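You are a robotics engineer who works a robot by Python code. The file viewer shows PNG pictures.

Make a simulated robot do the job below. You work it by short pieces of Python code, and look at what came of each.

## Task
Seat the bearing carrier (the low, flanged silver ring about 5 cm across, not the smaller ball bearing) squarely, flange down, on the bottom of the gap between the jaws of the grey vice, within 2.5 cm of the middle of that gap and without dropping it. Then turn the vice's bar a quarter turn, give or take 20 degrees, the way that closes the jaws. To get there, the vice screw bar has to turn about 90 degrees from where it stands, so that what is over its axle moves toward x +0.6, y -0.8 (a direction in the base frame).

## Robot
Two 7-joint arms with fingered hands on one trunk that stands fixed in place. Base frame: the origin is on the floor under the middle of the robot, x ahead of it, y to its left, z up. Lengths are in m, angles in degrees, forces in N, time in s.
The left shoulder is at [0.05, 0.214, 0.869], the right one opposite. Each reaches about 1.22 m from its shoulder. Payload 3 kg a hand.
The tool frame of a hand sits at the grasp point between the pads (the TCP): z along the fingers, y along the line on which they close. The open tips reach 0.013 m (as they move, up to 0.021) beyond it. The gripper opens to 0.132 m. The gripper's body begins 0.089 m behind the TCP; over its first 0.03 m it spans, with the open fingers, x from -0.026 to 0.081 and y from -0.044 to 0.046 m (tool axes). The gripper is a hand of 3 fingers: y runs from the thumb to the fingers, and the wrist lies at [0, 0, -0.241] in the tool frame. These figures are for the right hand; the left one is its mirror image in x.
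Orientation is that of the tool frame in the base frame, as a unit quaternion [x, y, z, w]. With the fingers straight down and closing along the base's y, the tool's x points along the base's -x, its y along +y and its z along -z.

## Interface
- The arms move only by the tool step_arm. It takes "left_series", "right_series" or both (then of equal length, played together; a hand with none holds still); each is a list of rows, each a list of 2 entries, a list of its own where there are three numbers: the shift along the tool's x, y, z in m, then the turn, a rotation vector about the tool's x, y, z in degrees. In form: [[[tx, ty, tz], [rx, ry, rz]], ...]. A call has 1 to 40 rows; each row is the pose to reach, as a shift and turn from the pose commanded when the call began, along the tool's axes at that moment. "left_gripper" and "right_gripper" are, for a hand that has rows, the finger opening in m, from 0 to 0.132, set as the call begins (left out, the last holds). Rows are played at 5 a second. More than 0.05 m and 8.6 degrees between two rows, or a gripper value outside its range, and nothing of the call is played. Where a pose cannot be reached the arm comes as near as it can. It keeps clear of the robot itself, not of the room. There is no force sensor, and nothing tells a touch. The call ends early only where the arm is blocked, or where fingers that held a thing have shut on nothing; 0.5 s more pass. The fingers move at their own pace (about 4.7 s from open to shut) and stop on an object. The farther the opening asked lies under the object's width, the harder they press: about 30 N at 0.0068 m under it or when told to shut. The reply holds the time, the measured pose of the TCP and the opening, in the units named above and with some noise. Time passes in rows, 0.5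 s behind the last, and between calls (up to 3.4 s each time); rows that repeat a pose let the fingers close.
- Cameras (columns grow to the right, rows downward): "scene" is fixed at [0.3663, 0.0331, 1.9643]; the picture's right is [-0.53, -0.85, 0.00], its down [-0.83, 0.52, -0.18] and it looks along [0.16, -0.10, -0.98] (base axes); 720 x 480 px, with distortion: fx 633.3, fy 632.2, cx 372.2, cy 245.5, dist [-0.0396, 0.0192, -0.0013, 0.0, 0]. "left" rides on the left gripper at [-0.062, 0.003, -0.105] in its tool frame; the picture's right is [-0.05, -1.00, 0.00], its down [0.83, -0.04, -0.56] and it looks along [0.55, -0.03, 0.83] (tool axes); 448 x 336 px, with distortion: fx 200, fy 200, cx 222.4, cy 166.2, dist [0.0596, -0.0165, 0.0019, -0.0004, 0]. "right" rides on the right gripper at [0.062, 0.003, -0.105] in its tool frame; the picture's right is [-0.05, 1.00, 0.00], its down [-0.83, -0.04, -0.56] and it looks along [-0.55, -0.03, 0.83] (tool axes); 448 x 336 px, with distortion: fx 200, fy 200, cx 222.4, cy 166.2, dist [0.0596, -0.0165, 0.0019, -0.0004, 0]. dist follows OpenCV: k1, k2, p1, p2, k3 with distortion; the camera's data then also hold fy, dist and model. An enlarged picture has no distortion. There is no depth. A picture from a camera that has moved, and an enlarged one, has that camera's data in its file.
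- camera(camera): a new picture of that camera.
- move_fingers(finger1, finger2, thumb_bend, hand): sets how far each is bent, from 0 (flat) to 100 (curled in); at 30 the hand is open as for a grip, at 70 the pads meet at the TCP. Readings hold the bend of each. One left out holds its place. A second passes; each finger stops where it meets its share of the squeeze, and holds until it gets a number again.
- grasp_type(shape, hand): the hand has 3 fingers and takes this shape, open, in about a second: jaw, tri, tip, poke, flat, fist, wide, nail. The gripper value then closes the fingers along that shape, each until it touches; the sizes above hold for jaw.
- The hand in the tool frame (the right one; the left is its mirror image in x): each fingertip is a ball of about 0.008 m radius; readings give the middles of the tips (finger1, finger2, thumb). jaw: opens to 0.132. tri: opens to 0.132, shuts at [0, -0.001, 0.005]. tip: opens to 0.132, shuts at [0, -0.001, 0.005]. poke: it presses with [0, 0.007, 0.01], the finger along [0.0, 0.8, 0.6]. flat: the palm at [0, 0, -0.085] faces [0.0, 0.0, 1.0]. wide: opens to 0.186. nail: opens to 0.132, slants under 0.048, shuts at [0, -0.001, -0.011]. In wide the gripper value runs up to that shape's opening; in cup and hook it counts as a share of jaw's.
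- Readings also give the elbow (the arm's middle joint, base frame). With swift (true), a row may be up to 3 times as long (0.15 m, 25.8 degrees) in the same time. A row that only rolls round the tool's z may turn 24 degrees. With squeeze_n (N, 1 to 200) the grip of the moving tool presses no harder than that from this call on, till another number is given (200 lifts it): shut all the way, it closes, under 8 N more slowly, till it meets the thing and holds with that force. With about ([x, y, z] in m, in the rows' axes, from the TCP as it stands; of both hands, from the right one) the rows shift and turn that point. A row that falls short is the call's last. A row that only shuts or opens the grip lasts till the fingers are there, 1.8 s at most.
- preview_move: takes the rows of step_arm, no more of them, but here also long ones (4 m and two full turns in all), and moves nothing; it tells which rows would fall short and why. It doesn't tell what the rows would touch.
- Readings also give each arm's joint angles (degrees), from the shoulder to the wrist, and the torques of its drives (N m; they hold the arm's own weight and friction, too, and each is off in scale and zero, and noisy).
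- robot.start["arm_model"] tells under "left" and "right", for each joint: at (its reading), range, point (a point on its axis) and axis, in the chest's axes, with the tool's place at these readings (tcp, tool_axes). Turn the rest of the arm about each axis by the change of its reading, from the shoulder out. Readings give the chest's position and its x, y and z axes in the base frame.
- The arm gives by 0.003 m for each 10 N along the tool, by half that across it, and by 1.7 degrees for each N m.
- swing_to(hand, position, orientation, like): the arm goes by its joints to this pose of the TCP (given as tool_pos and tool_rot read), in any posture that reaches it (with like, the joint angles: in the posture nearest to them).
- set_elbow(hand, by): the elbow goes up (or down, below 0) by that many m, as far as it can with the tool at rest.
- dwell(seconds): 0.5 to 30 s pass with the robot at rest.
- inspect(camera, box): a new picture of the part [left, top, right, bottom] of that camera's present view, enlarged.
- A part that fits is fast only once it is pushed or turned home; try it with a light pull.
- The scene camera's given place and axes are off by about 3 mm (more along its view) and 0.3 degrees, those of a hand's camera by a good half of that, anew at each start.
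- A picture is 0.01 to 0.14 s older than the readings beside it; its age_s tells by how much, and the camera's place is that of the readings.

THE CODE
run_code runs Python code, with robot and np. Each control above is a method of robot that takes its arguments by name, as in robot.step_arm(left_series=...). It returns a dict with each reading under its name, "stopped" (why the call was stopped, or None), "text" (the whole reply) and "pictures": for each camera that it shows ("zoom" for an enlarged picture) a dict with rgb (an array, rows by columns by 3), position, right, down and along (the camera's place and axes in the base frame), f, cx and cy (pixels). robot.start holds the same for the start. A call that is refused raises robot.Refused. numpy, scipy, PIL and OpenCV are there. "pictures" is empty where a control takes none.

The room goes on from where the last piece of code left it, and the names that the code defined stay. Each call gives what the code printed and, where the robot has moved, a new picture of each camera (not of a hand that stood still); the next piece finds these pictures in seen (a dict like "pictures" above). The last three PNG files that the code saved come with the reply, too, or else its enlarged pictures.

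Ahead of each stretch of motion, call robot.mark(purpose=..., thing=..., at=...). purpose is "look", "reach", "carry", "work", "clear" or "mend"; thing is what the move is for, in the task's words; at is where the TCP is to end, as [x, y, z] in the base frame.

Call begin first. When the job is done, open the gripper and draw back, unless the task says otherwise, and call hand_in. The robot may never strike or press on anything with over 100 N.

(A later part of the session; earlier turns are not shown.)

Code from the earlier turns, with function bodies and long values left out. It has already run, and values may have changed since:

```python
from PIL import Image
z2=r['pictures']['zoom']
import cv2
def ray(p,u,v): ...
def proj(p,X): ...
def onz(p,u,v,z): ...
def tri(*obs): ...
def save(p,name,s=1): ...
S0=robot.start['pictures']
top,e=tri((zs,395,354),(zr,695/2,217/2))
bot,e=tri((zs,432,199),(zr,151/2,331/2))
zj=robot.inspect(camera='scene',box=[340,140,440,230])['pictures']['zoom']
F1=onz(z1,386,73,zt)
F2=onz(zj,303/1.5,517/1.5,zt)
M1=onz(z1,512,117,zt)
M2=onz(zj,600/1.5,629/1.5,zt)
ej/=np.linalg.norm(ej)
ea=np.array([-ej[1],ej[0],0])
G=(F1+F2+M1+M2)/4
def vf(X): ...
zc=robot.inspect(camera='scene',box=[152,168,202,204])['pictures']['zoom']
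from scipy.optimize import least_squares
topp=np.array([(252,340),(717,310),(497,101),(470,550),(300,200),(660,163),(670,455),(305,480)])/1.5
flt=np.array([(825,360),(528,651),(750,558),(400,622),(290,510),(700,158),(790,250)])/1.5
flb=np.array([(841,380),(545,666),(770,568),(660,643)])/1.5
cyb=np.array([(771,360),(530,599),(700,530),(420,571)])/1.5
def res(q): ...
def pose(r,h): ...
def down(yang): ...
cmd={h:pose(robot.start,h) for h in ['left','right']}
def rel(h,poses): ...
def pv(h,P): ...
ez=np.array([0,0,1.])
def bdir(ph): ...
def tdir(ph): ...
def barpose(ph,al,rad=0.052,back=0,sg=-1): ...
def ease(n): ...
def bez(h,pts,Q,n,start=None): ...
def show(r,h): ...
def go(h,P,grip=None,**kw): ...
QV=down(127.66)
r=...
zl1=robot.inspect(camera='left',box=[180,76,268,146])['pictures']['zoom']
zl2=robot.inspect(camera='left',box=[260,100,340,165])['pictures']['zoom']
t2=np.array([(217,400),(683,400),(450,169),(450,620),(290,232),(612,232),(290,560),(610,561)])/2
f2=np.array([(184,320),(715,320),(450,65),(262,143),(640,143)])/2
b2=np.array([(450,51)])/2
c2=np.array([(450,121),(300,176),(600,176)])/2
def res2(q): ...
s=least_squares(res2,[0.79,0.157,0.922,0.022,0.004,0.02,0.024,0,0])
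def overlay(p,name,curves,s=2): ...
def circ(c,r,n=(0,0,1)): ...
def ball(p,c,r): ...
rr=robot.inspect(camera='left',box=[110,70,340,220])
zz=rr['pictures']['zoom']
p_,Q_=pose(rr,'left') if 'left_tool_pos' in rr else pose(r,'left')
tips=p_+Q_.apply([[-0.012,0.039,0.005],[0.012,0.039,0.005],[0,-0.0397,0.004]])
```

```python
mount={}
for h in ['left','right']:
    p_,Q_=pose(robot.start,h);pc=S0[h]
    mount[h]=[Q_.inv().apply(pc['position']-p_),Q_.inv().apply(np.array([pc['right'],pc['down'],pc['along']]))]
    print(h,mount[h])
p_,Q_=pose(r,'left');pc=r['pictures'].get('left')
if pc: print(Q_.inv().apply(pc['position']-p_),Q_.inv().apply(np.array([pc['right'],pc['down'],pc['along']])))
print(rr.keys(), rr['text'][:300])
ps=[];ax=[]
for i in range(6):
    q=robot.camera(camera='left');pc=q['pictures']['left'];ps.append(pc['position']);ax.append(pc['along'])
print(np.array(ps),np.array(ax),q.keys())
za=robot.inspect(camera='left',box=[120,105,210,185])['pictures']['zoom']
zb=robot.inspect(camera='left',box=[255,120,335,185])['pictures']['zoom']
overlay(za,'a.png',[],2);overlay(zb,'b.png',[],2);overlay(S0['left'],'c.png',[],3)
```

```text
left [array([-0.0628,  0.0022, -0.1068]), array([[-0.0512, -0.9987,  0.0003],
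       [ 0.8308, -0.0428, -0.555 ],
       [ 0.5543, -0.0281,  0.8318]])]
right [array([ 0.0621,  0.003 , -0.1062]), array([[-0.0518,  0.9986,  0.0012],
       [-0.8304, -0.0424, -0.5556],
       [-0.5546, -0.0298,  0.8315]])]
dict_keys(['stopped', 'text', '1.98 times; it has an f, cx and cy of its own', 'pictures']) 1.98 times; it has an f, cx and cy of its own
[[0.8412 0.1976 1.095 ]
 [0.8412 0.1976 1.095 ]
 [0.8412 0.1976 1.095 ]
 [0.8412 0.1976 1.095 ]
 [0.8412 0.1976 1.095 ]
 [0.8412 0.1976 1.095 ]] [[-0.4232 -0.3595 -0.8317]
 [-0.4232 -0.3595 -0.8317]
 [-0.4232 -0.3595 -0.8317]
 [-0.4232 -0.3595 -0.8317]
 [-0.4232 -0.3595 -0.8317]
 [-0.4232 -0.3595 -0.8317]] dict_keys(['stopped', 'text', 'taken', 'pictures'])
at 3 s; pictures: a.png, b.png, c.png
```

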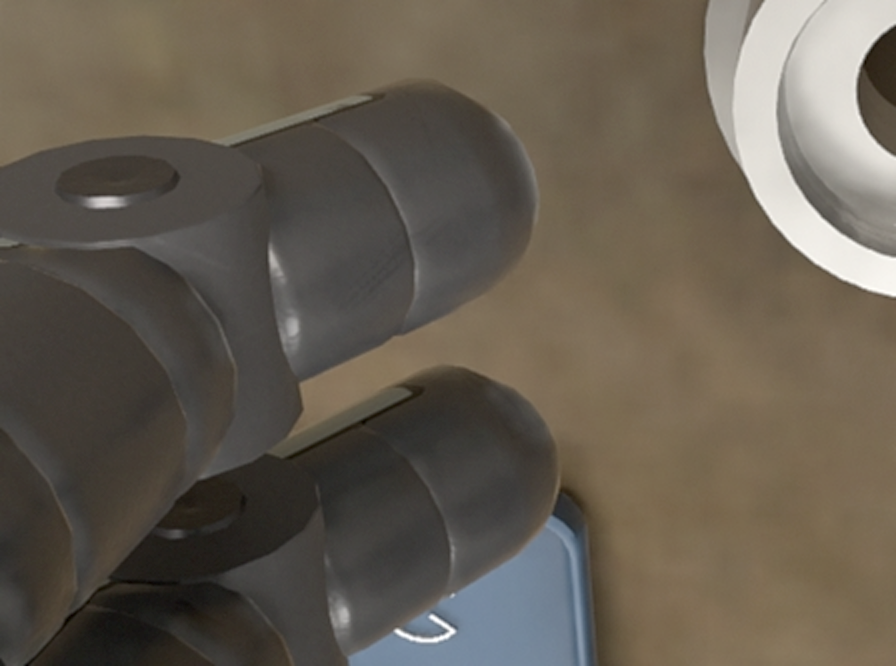

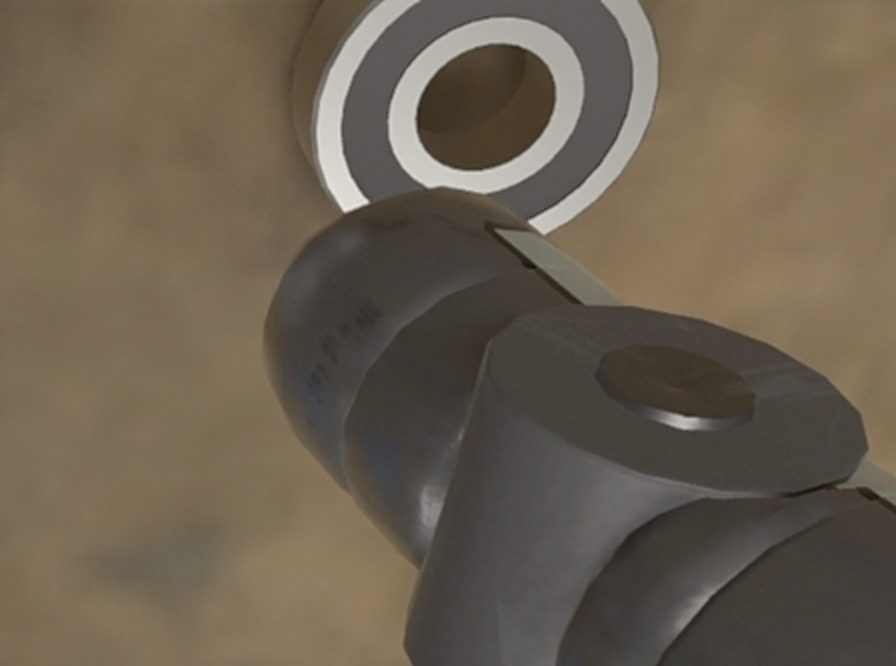

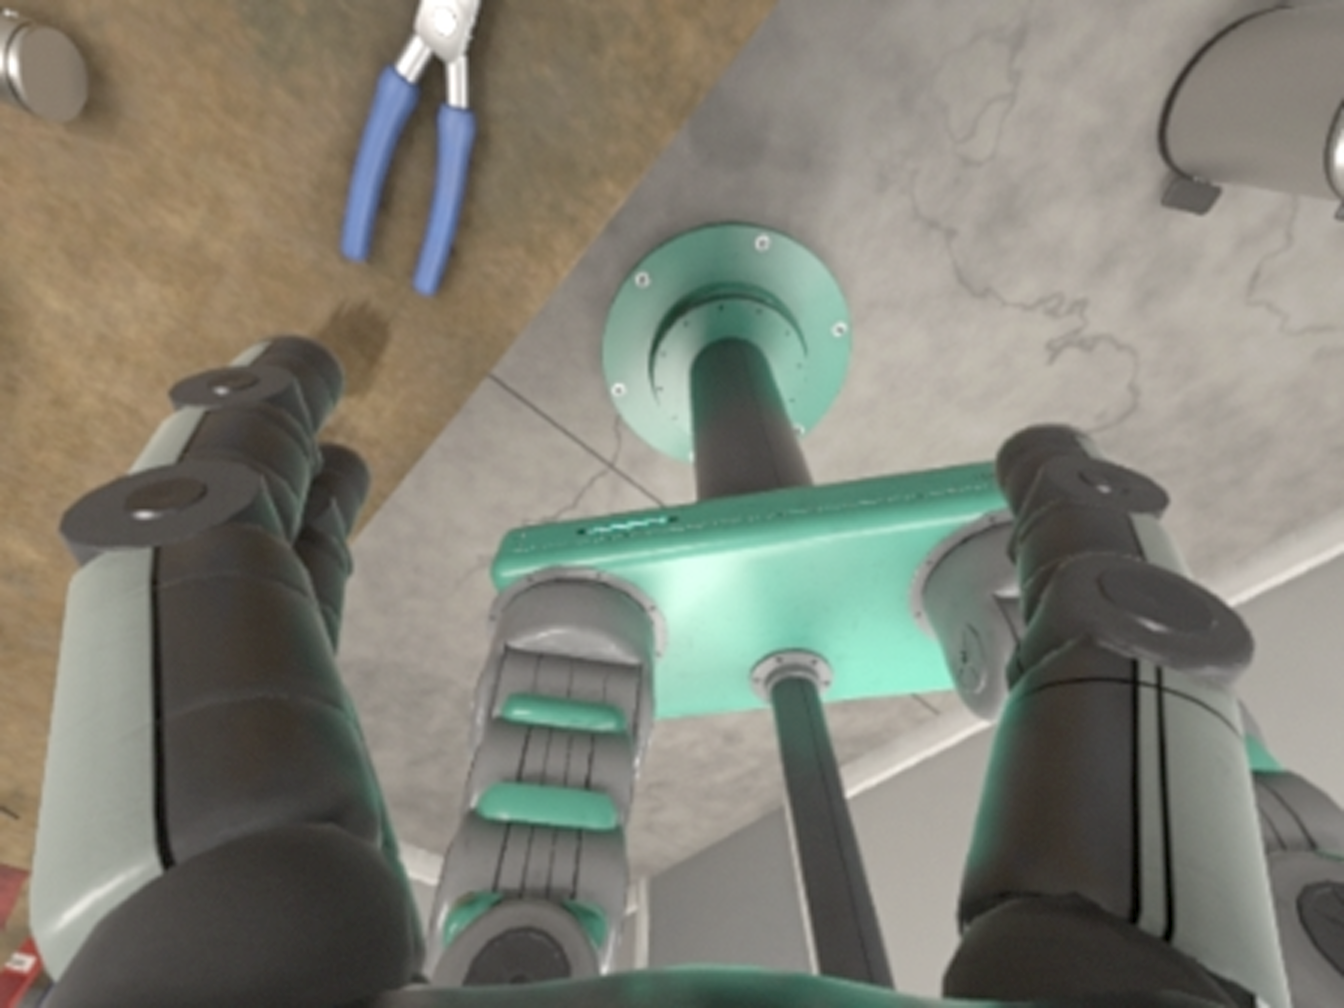

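```python
T=np.array([0.7949,0.1605,0.940])
robot.mark(purpose='reach',thing='bearing carrier',at=T.tolist())
r=go('left',bez('left',[T+[0,0,0.03],T],QV,6))
zg0=robot.inspect(camera='left',box=[150,100,310,220])['pictures']['zoom']
r=go('left',[cmd['left']],grip=0.0,squeeze_n=18)
zg=robot.inspect(camera='left',box=[150,100,310,220])['pictures']['zoom']
overlay(zg0,'a.png',[],2);overlay(zg,'b.png',[],2)
```

```text
t 5.0 stopped None 
 pos [0.7958 0.1596 0.9412] err [ 0.0009 -0.0009  0.0012] roterr [ 0.0345  0.2538 -0.1018]
  finger_gap 0.0617
  bend [51.0, 51.0, 51.0]
  fingertips [[-0.0117, 0.0393, 0.0055], [0.0124, 0.0387, 0.005], [-0.0001, -0.0396, 0.0043]]
  joint angles [-8.3, 21.3, 2.7, 3.9, -2.4, 33.5, 130.7]
  joint torques [-0.74, -20.77, -0.61, -5.01, -0.23, 0.19, -0.12]
t 6.9 stopped None 
 pos [0.7957 0.1597 0.9408] err [ 0.0008 -0.0008  0.0008] roterr [ 0.0345  0.2538 -0.1018]
  finger_gap 0.0312
  bend [62.0, 61.0, 60.0]
  fingertips [[-0.0126, 0.0219, 0.0051], [0.0124, 0.0223, 0.0053], [-0.0005, -0.0245, 0.0041]]
  joint angles [-8.3, 21.3, 2.7, 4.0, -2.4, 33.4, 130.7]
  joint torques [-1.02, -22.34, -1.03, -4.89, -0.09, 0.01, -0.09]
at 7 s; pictures: scene, left, a.png, b.png
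```

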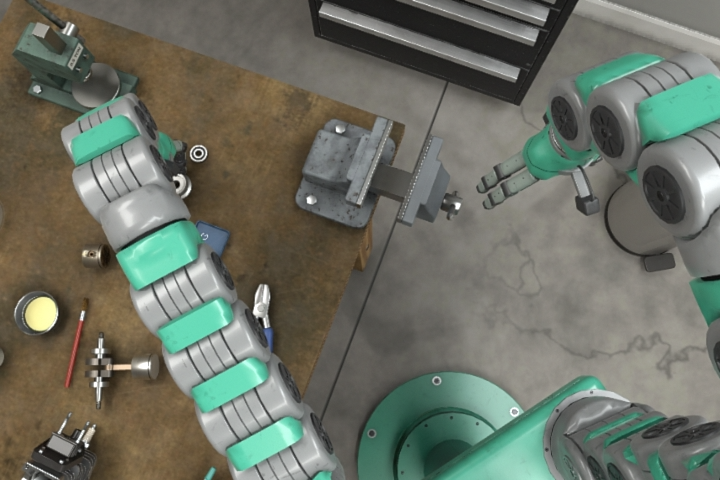

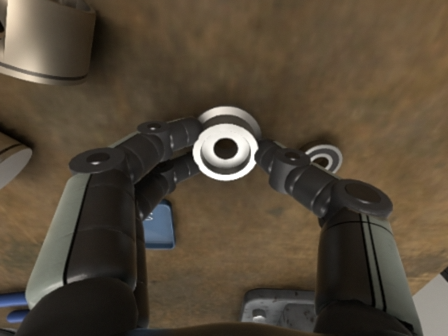

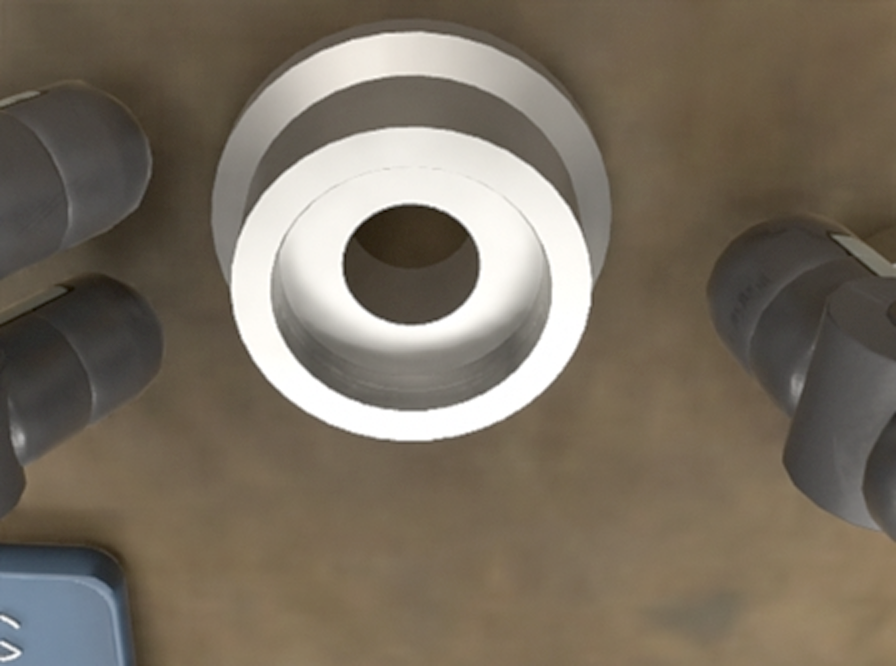

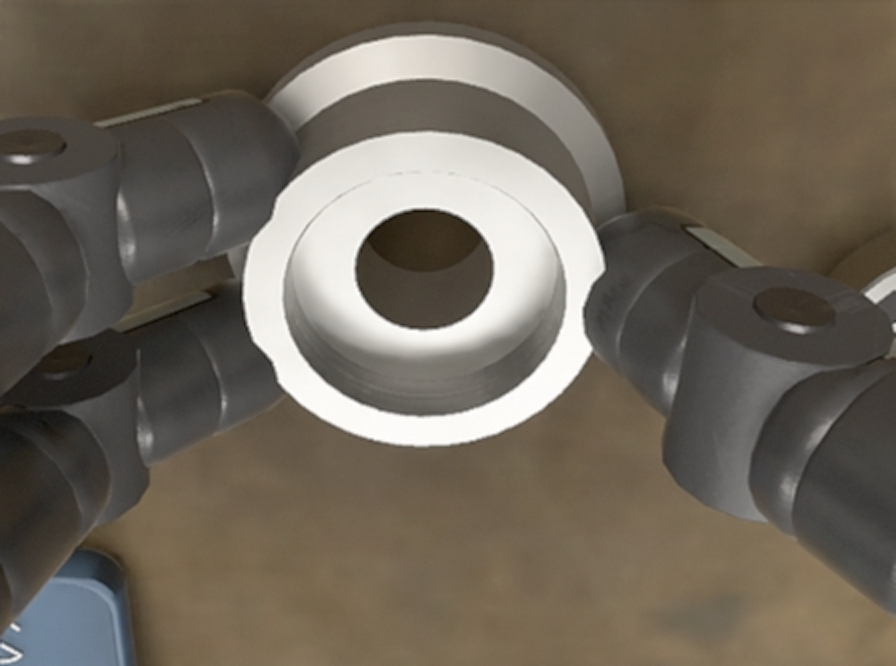

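```python
t3=np.array([(231,285),(592,285),(411,127),(411,440)])/2
f3=np.array([(212,205),(611,205),(411,32)])/2
def res3(q):
    x,y,zt_,r_,zf,rf=q;o=[]
    for pic,Pp,z,rr in [(zl1,t2,zt_,r_),(zg0,t3,zt_,r_),(zl1,f2,zf,rf),(zg0,f3,zf,rf)]:
        for u,v in Pp:o.append(np.linalg.norm(onz(pic,u,v,z)[:2]-[x,y])-rr)
    return o
s3=least_squares(res3,[0.79,0.157,0.942,0.02,0.925,0.024]);print(s3.x,np.abs(s3.fun).max())
print(zl1['position'],zg0['position'],zg['position'])
t4=np.array([(243,290),(606,280),(426,131),(425,446)])/2
def fitring(pic,Pp,r_,x0):
    return least_squares(lambda q:[np.linalg.norm(onz(pic,u,v,q[2])[:2]-q[:2])-r_ for u,v in Pp],x0).x
ct=fitring(zg,t4,s3.x[3],[0.79,0.16,0.94]);print(ct,QV.inv().apply(ct-cmd['left'][0]))
zz=robot.inspect(camera='scene',box=[150,140,230,205])['pictures']['zoom'];overlay(zz,'a.png',[],1.3)
```

```text
[0.799  0.1602 0.9449 0.0189 0.9293 0.0232] 0.0002493191983139291
[0.8412 0.1976 1.095 ] [0.8434 0.1986 1.0458] [0.8434 0.1987 1.0454]
[0.7995 0.1591 0.9449] [-0.0027 -0.0039 -0.0049]
at 7 s; pictures: a.png
```

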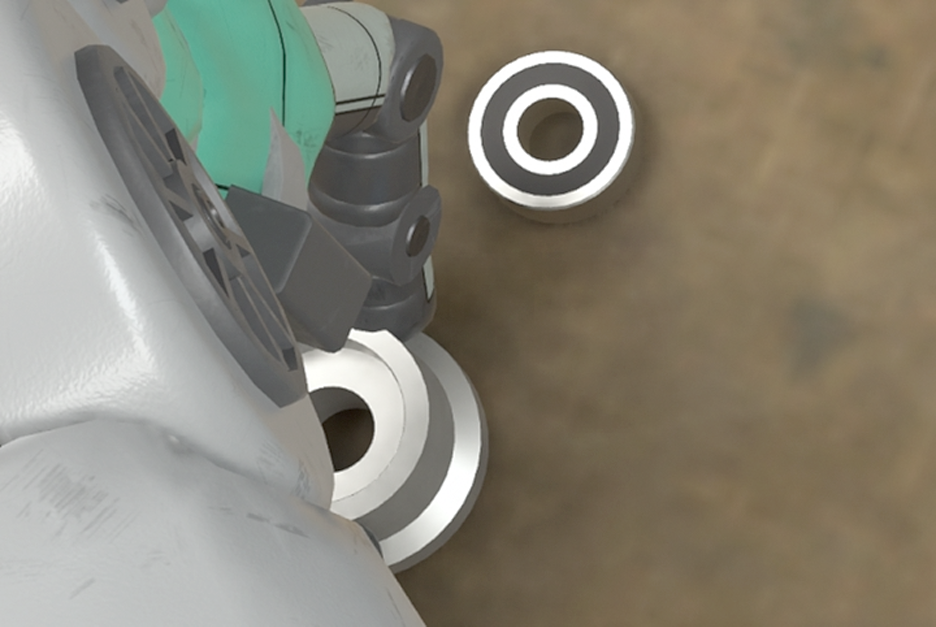

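```python
GH=np.array([G[0]+0.001,G[1]+0.0015,1.092])
P=bez('left',[T+[0,0,0.09],[0.74,0.12,1.15],[0.61,-0.11,1.15],GH],QV,20)
for p,_ in P: print(p,vf(p)[:2])
t=pv('left',P);print(t)
if t.startswith('every'):
    robot.mark(purpose='carry',thing='bearing carrier',at=[GH[0],GH[1],1.004])
    r=go('left',P)
```

```text
[0.7949 0.1605 0.9429] [ 0.3484 -0.1225]
[0.7946 0.1602 0.9515] [ 0.348  -0.1225]
[0.7933 0.1591 0.9656] [ 0.3463 -0.1224]
[0.7901 0.1561 0.9845] [ 0.342 -0.122]
[0.7841 0.1499 1.0069] [ 0.3334 -0.1207]
[0.7746 0.139  1.0311] [ 0.3192 -0.1179]
[0.7616 0.1228 1.0548] [ 0.299 -0.113]
[0.7456 0.1015 1.0762] [ 0.2733 -0.1059]
[0.7275 0.076  1.0941] [ 0.2434 -0.0967]
[0.7084 0.0476 1.1079] [ 0.2109 -0.086 ]
[0.689  0.0177 1.1176] [ 0.1773 -0.0741]
[ 0.6702 -0.0125  1.1233] [ 0.144  -0.0617]
[ 0.6526 -0.0418  1.1255] [ 0.1121 -0.0493]
[ 0.6367 -0.069   1.1245] [ 0.0829 -0.0375]
[ 0.6229 -0.0934  1.1209] [ 0.0571 -0.0266]
[ 0.6117 -0.1139  1.1151] [ 0.0358 -0.0172]
[ 0.6034 -0.1298  1.1078] [ 0.0195 -0.0097]
[ 0.5982 -0.1405  1.1003] [ 0.0087 -0.0044]
[ 0.5956 -0.1462  1.0943] [ 0.0032 -0.0015]
[ 0.5949 -0.1478  1.092 ] [ 0.0017 -0.0006]
left hand would fall short: row 9 (row 9: joint 6 at its end (1 is at the shoulder); short by 0.025 m and 0.0 degrees; another posture of the arm reaches the last pose)
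at 7 s; pictures: scene
```

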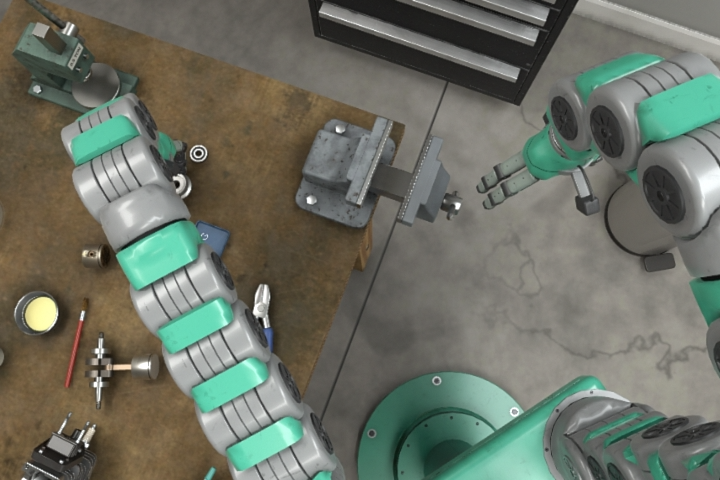

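```python
P=bez('left',[T+[0,0,0.07],[0.68,0.11,1.11],[0.605,-0.10,1.14],GH],QV,20)
for p,_ in P: print(p,vf(p)[:2])
t=pv('left',P);print(t)
if t.startswith('every'):
    robot.mark(purpose='carry',thing='bearing carrier',at=[GH[0],GH[1],1.004])
    r=go('left',P)
```

```text
[0.7948 0.1605 0.9428] [ 0.3483 -0.1225]
[0.7939 0.16   0.9509] [ 0.3473 -0.1227]
[0.7906 0.1583 0.9639] [ 0.3436 -0.1233]
[0.7837 0.154  0.9804] [ 0.3355 -0.1242]
[0.7729 0.1462 0.999 ] [ 0.3222 -0.1246]
[0.7586 0.1344 1.0183] [ 0.3037 -0.124 ]
[0.7418 0.1183 1.0374] [ 0.2806 -0.1215]
[0.7235 0.0982 1.0552] [ 0.2538 -0.1168]
[0.7045 0.0746 1.0713] [ 0.2244 -0.1097]
[0.6857 0.0483 1.085 ] [ 0.1934 -0.1003]
[0.6678 0.0201 1.096 ] [ 0.162 -0.089]
[ 0.6514 -0.0088  1.1043] [ 0.1313 -0.0762]
[ 0.6367 -0.0374  1.1096] [ 0.1023 -0.0625]
[ 0.6242 -0.0646  1.112 ] [ 0.0757 -0.0486]
[ 0.6139 -0.0893  1.1117] [ 0.0525 -0.0353]
[ 0.606  -0.1106  1.1089] [ 0.0332 -0.0233]
[ 0.6004 -0.1275  1.1042] [ 0.0185 -0.0133]
[ 0.597  -0.1393  1.0986] [ 0.0086 -0.0061]
[ 0.5954 -0.1458  1.0939] [ 0.0033 -0.0019]
[ 0.5949 -0.1478  1.092 ] [ 0.0017 -0.0006]
every row is in reach
t 11.4 stopped None 
 pos [ 0.5932 -0.1487  1.0922] err [-0.0017 -0.0009  0.0002] roterr [ 0.1799  0.1824 -0.1018]
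  finger_gap 0.031
  bend [62.0, 61.0, 60.0]
  fingertips [[-0.0126, 0.0219, 0.0051], [0.0124, 0.0223, 0.0053], [-0.0005, -0.0245, 0.0041]]
  joint angles [-24.9, 14.5, -5.0, 7.0, 7.7, 36.0, 162.0]
  joint torques [-0.95, -18.61, 1.95, -5.05, -0.02, -0.07, -0.13]
at 11 s; pictures: scene, left
```

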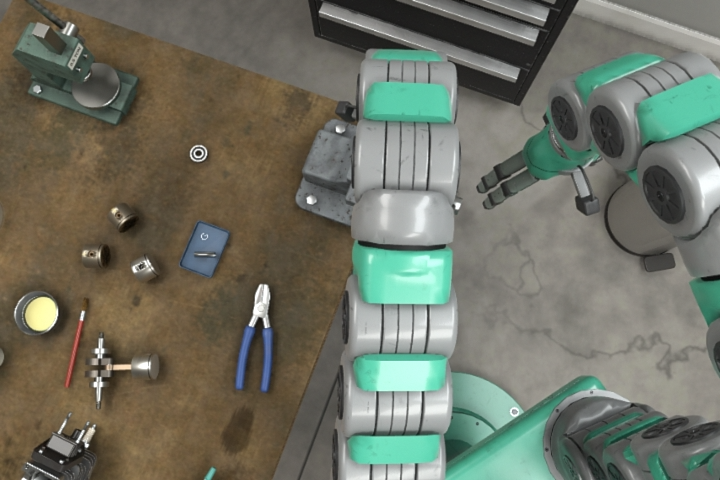

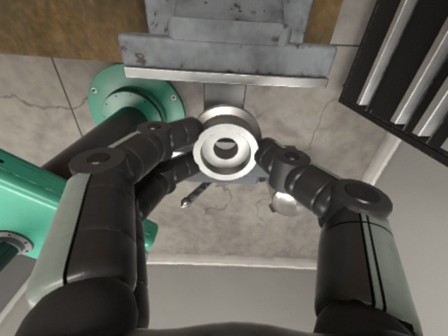

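```python
v1=robot.inspect(camera='left',box=[110,20,345,196])['pictures']['zoom']
v2=robot.inspect(camera='left',box=[150,70,310,190])['pictures']['zoom']
v3=robot.inspect(camera='right',box=[260,80,448,230])['pictures']['zoom']
def W(a,j,z):return G*[1,1,0]+a*ea+j*ej+z*ez
def model(off=np.zeros(3),zs_=0.985):
    c=[[F1,F2,F2-0.022*ez,F1-0.022*ez,F1],[M1,M2,M2-0.022*ez,M1-0.022*ez,M1],[W(0.034,-0.0214,zs_),W(-0.034,-0.0214,zs_)],[W(0.034,0.0214,zs_),W(-0.034,0.0214,zs_)],[top,bot]]
    return [np.array(x)+off for x in c]
overlay(v1,'a.png',model(),3);overlay(v2,'b.png',[],3);overlay(v3,'c.png',model(),3)
```

```text
at 11 s; pictures: a.png, b.png, c.png
```

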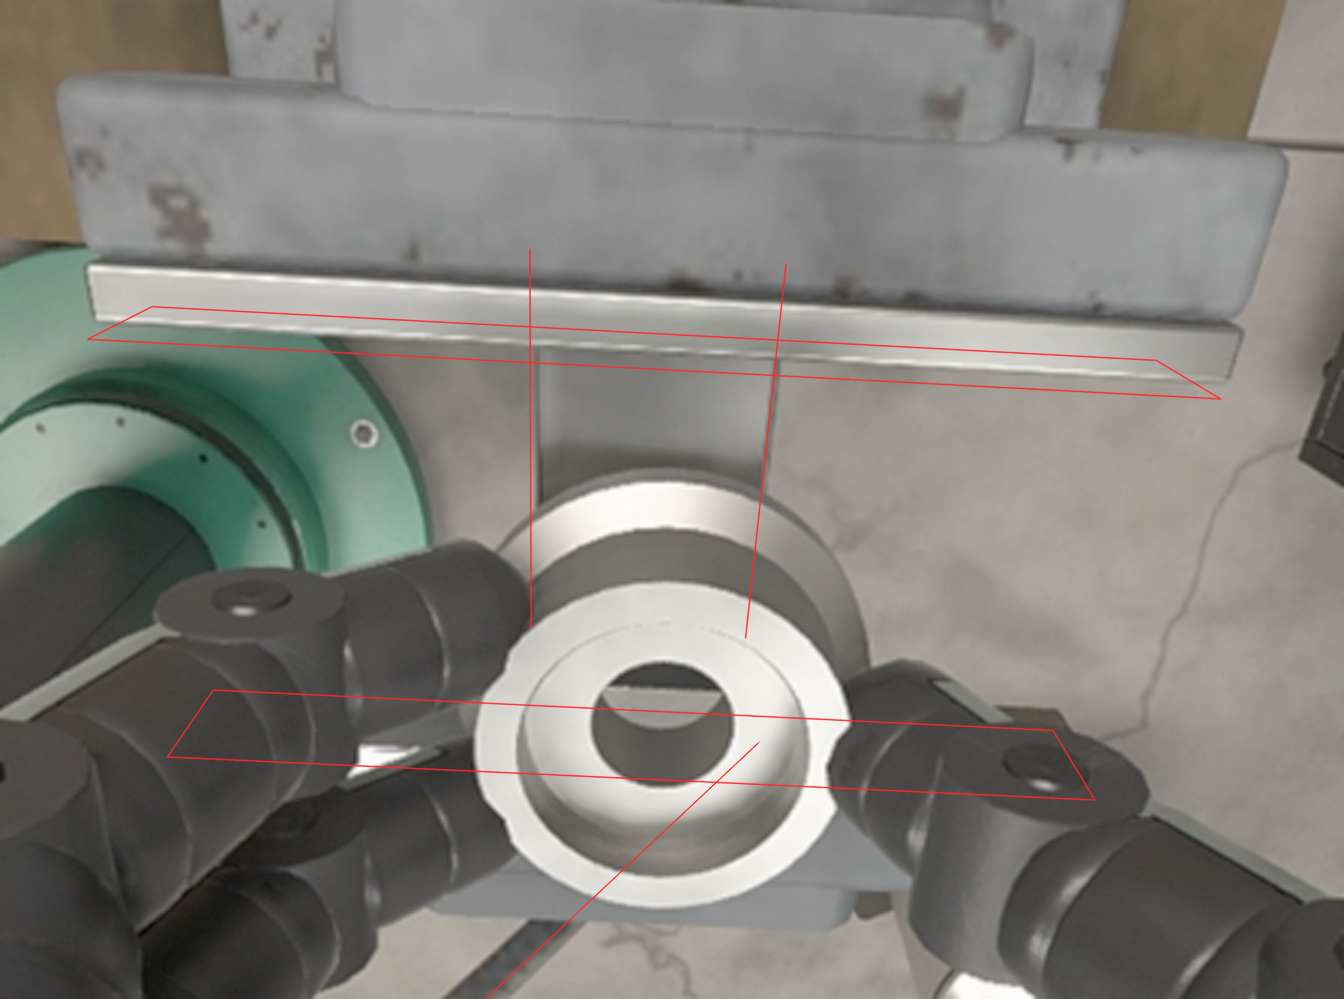

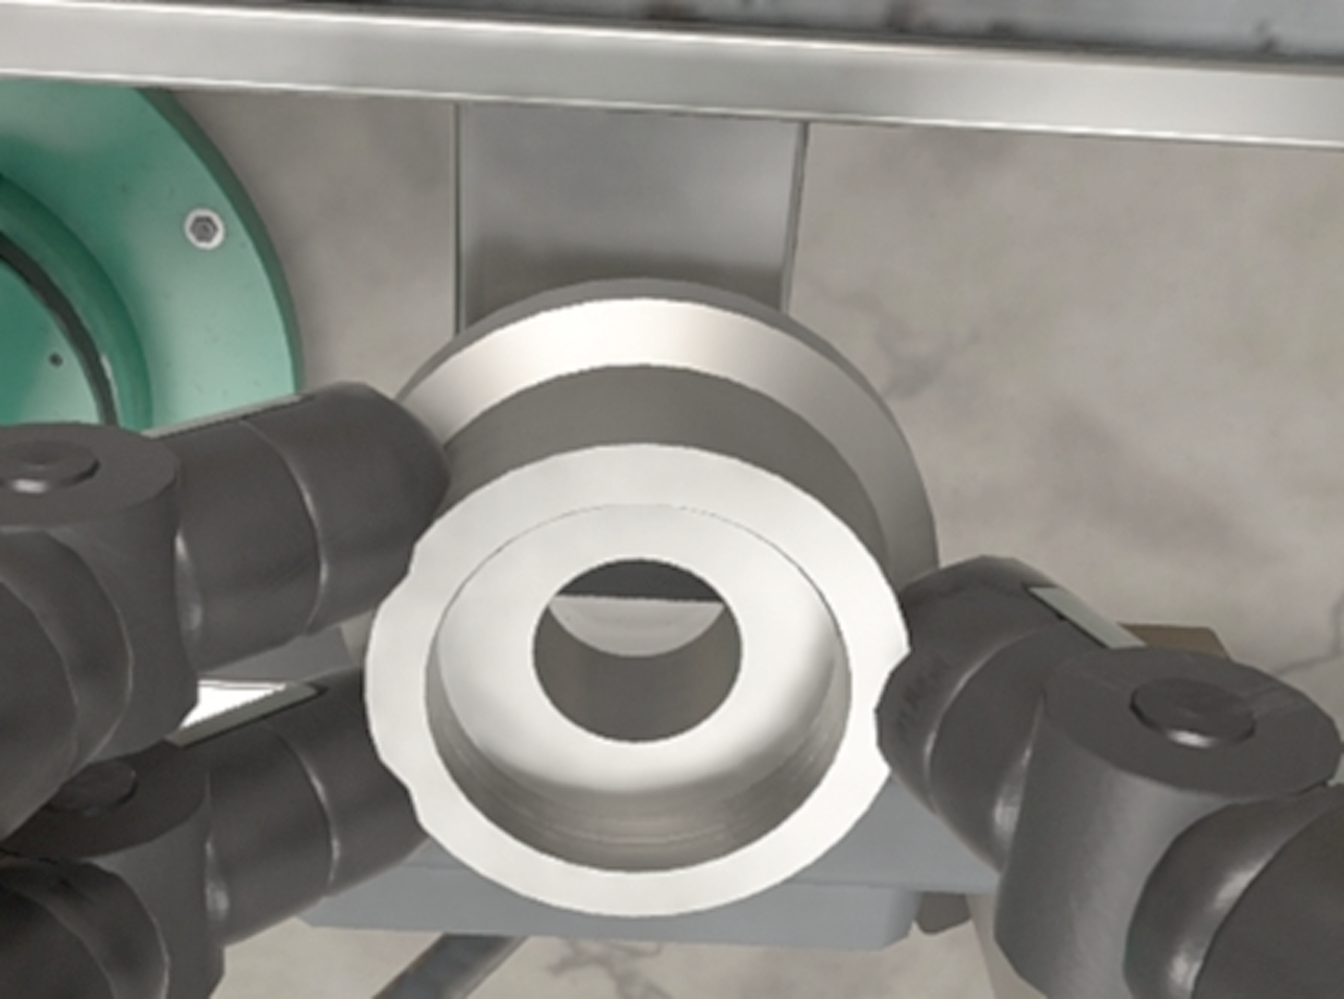

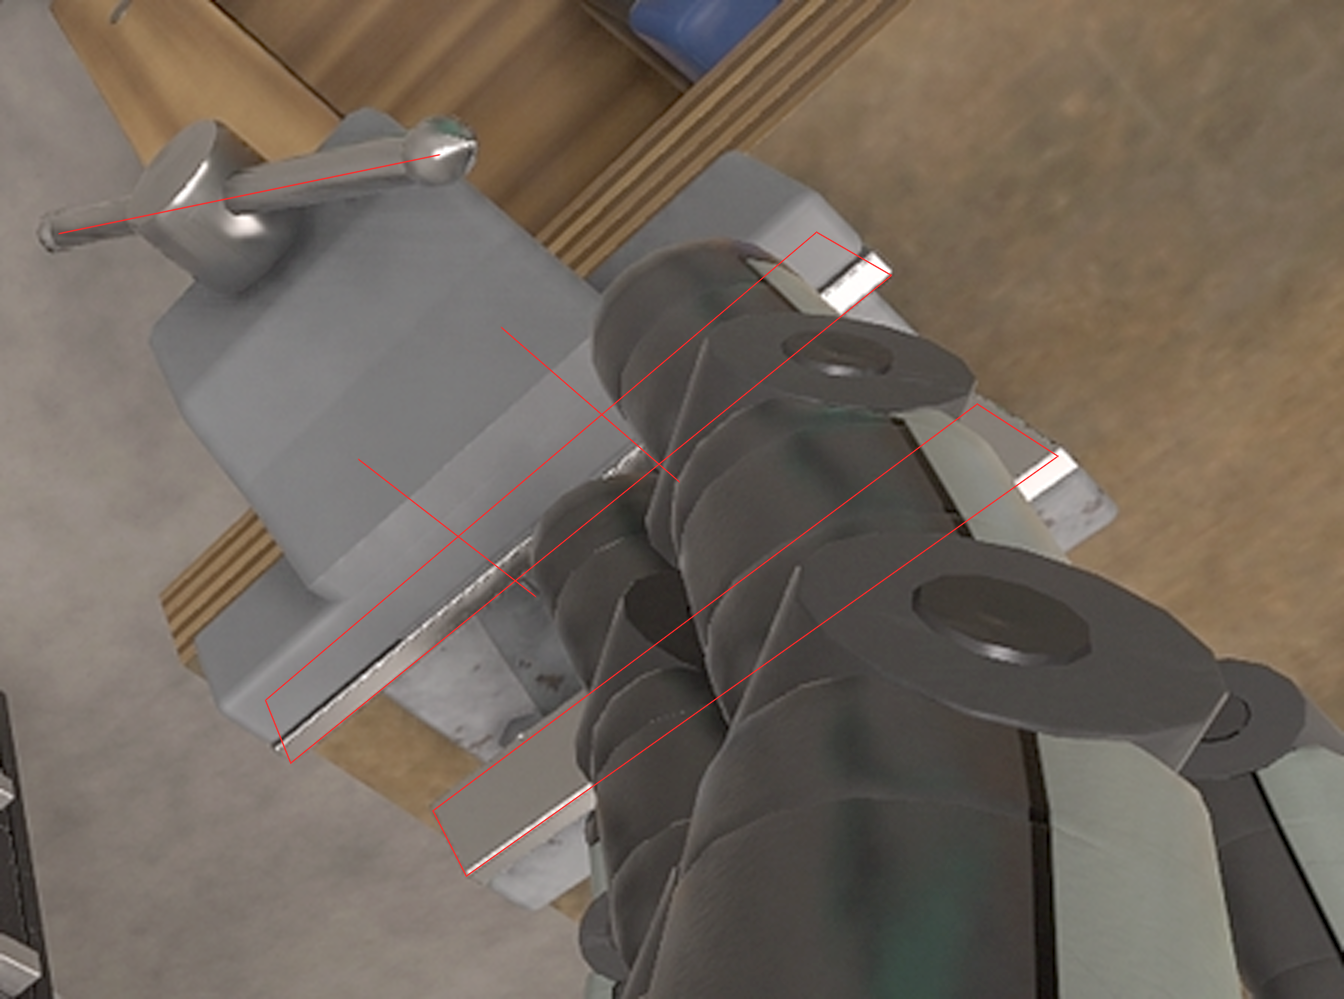

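```python
def px(u,v,s):return (u+0.5)/s-0.5,(v+0.5)/s-0.5
ob=[(F2,px(97,321,3)),(F1,px(1227,380,3))]
so=least_squares(lambda o:np.concatenate([proj(v1,X+o)[0]-uv for X,uv in ob]),np.zeros(3));off=so.x;print('off',off,off@ea,off@ej,so.fun)
print('moving top edge',vf(onz(v2,*px(250,682,3),1.048+off[2])),'moving plate bottom',vf(onz(v2,*px(640,598,3),1.026+off[2])))
for z in [0.98,0.985,0.99]:
    a=vf(onz(v2,*px(455,110,3),z));b=vf(onz(v2,*px(809,130,3),z));print(z,a,b,b[1]-a[1],(a[1]+b[1])/2)
t5=np.array([px(365,680,3),px(908,650,3),px(638,444,3),px(638,915,3)])
for r_ in [0.0189,0.0195]:
    c_=fitring(v2,t5,r_,[0.6,-0.15,1.09]);print(r_,vf(c_))
print('cam',v2['position'],vf(v2['position']),'cmd',vf(cmd['left'][0]))
save(zj['rgb'][100:350,220:510],'a.png',4)
```

```text
off [ 0.002   0.0004 -0.0016] 0.00183873168264784 0.0009321189358321469 [ 0.0088 -0.1649 -0.009   0.1691]
moving top edge [-0.0269 -0.0366  1.0464] moving plate bottom [-0.0262  0.0043  1.0244]
0.98 [ 0.0168 -0.0205  0.98  ] [0.0167 0.0232 0.98  ] 0.04366794289933699 0.00135073647865026
0.985 [ 0.0178 -0.0201  0.985 ] [0.0178 0.0226 0.985 ] 0.04266730259458597 0.001245874727379753
0.99 [ 0.0189 -0.0197  0.99  ] [0.0188 0.022  0.99  ] 0.04166666228983485 0.001141012976109277
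0.0189 [0.0027 0.0015 1.0971]
0.0195 [0.0008 0.0016 1.0939]
cam [ 0.6409 -0.109   1.1982] [ 0.0618 -0.0032  1.1982] cmd [ 0.0017 -0.0006  1.092 ]
at 11 s; pictures: a.png
```

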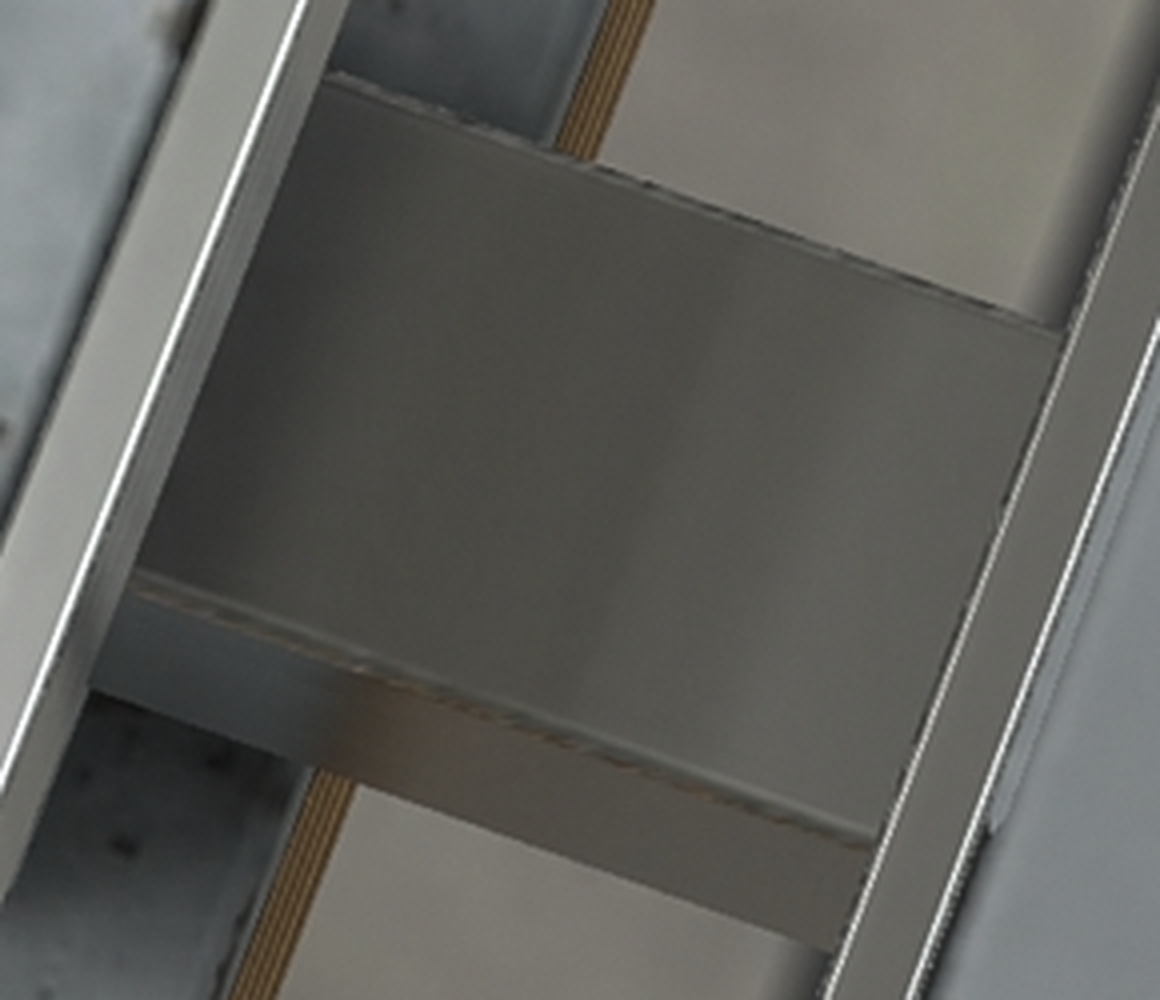

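```python
T2=W(0.0022,-0.001,1.011)
P=bez('left',[W(0.0022,-0.001,1.07),T2],QV,9)
t=pv('left',P+[(W(0.0022,-0.001,1.0),QV)]);print(t)
if t.startswith('every'):
    robot.mark(purpose='carry',thing='bearing carrier',at=W(0.0022,-0.001,1.003).tolist())
    r=go('left',P)
    v4=robot.inspect(camera='left',box=[150,100,310,220])['pictures']['zoom']
    v5=robot.camera(camera='left')['pictures']['left']
    overlay(v4,'a.png',[],3);overlay(v5,'b.png',[np.linspace(c[i],c[i+1],20) for c in model(off) for i in range(len(c)-1)],3)
    print(vf(v4['position']))
```

```text
every row is in reach
t 13.5 stopped None 
 pos [ 0.596  -0.1484  1.0111] err [ 0.0009 -0.0012  0.0001] roterr [ 0.0715  0.1454 -0.1018]
  finger_gap 0.031
  bend [62.0, 61.0, 60.0]
  fingertips [[-0.0126, 0.0219, 0.0051], [0.0124, 0.0223, 0.0053], [-0.0005, -0.0245, 0.0041]]
  joint angles [-25.2, 14.0, -5.6, 11.6, 8.4, 30.4, 160.6]
  joint torques [-0.6, -19.97, 1.96, -5.57, -0.1, 0.02, -0.06]
[ 0.0641 -0.0018  1.1171]
at 14 s; pictures: scene, left, a.png, b.png
```

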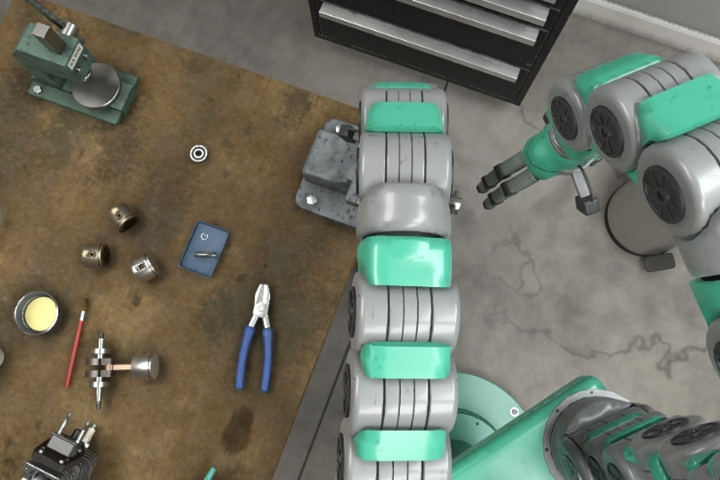

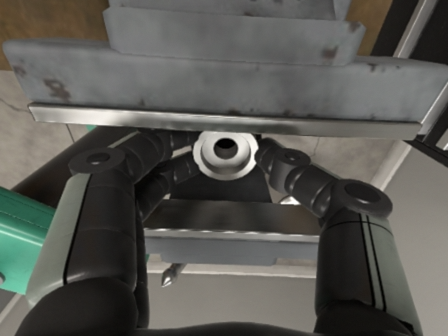

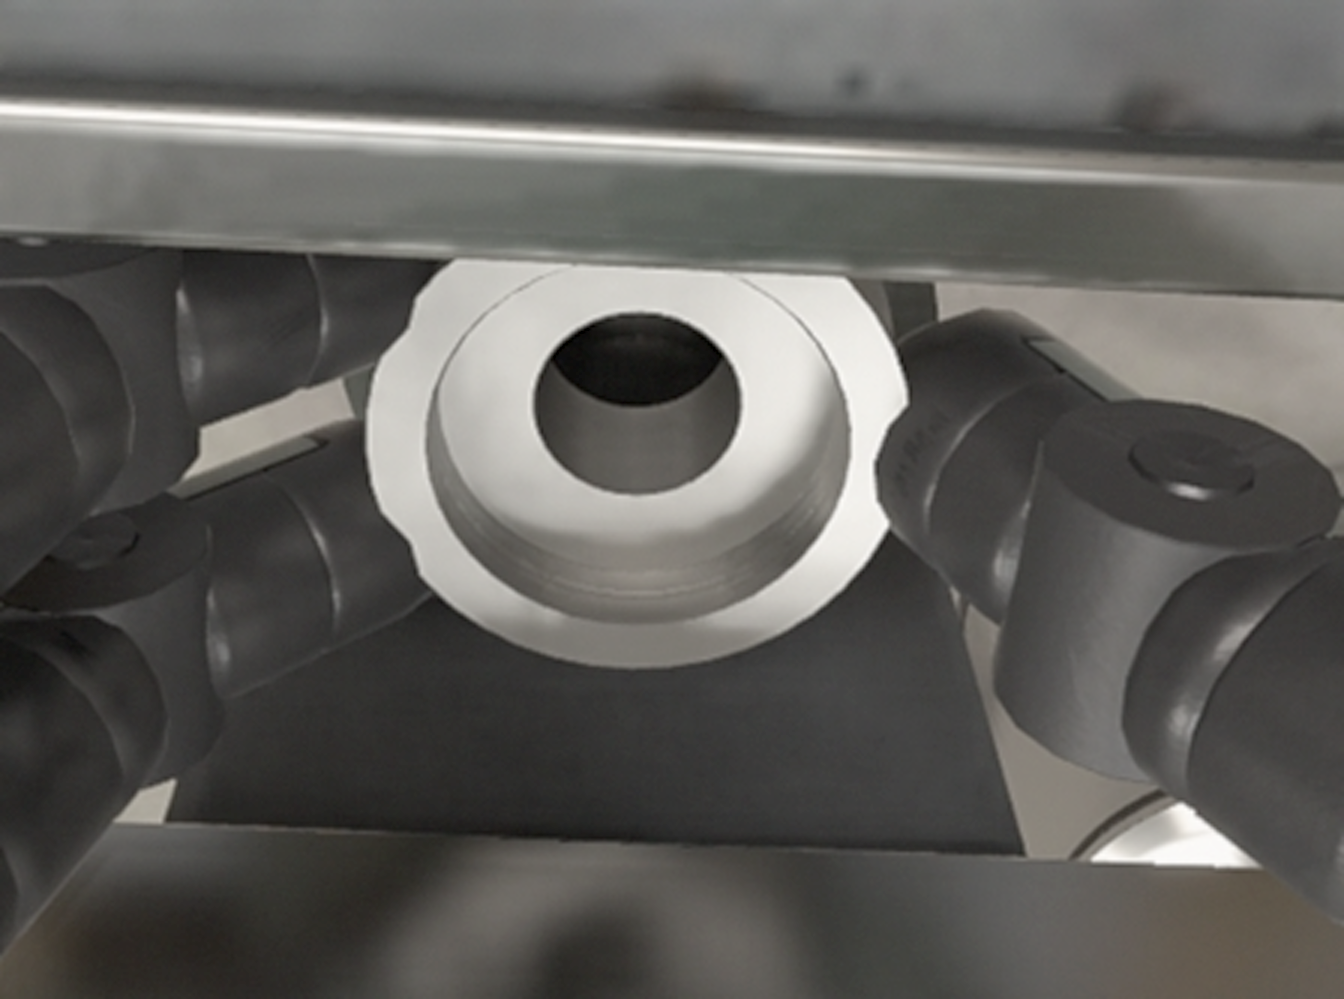

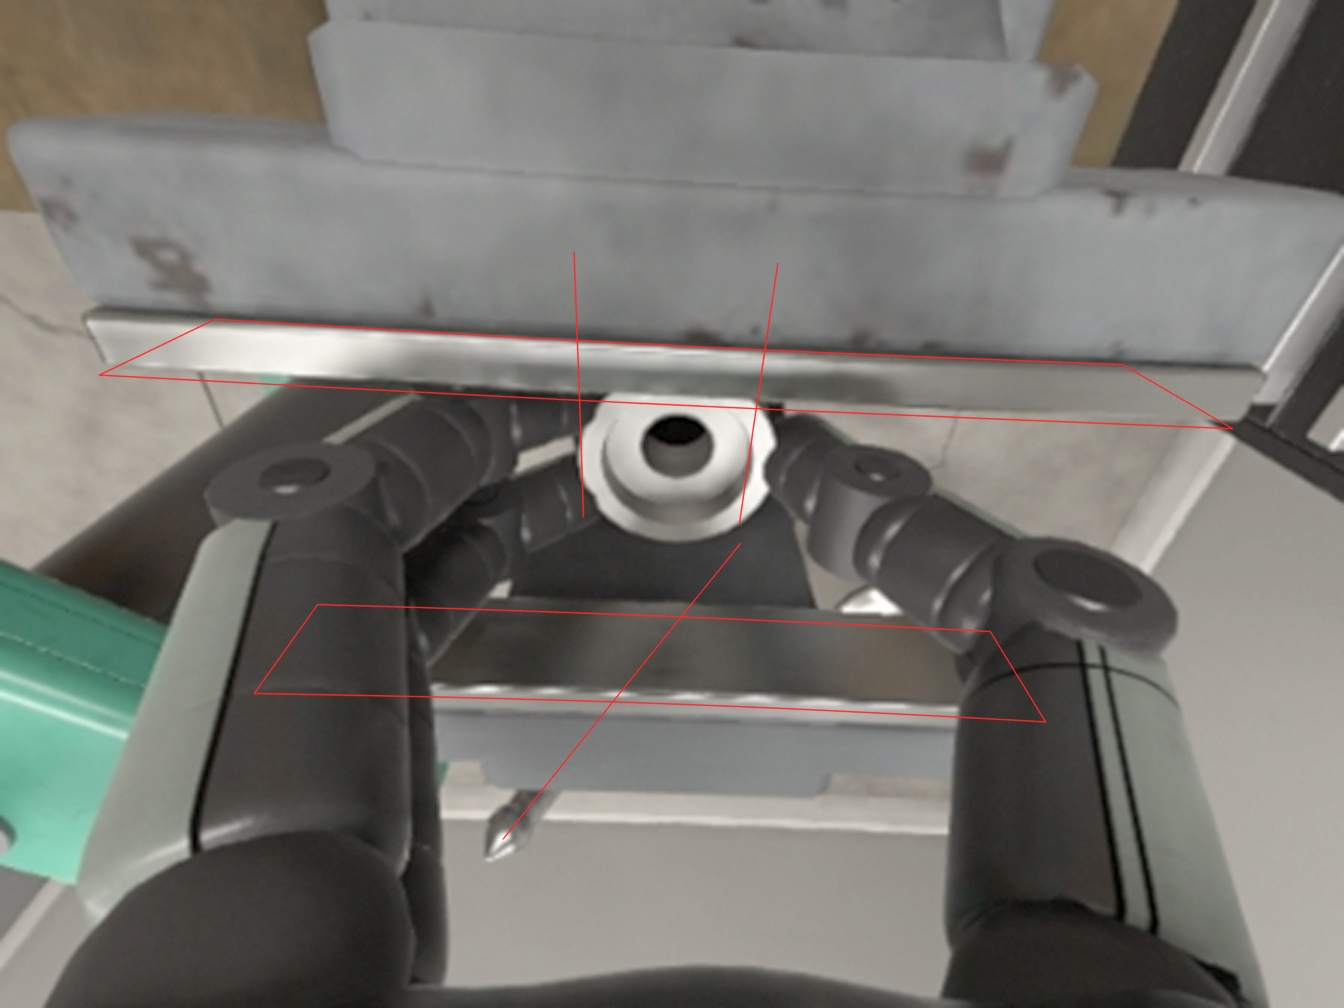

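```python
T3=W(0.0016,-0.002,1.0005)
r=go('left',bez('left',[T3],QV,4))
v6=robot.inspect(camera='left',box=[150,100,310,220])['pictures']['zoom']
print(vf(v6['position']),v6['position'][2]-v4['position'][2],v6['along'],v4['along'])
overlay(v6,'a.png',[],3)
```

```text
t 14.4 stopped None 
 pos [ 0.5945 -0.1472  1.0017] err [ 0.0005 -0.0004  0.0012] roterr [ 0.0345  0.2538 -0.1018]
  finger_gap 0.031
  bend [62.0, 61.0, 60.0]
  fingertips [[-0.0126, 0.0219, 0.0051], [0.0124, 0.0223, 0.0053], [-0.0005, -0.0245, 0.0041]]
  joint angles [-25.2, 13.9, -5.7, 12.2, 8.5, 29.7, 160.3]
  joint torques [-0.69, -14.59, 1.16, -1.72, -0.01, 0.03, -0.07]
[ 0.0619 -0.0035  1.1062] -0.01089999999999991 [-0.425  -0.3603 -0.8303] [-0.4243 -0.3611 -0.8305]
at 14 s; pictures: scene, left, a.png
```

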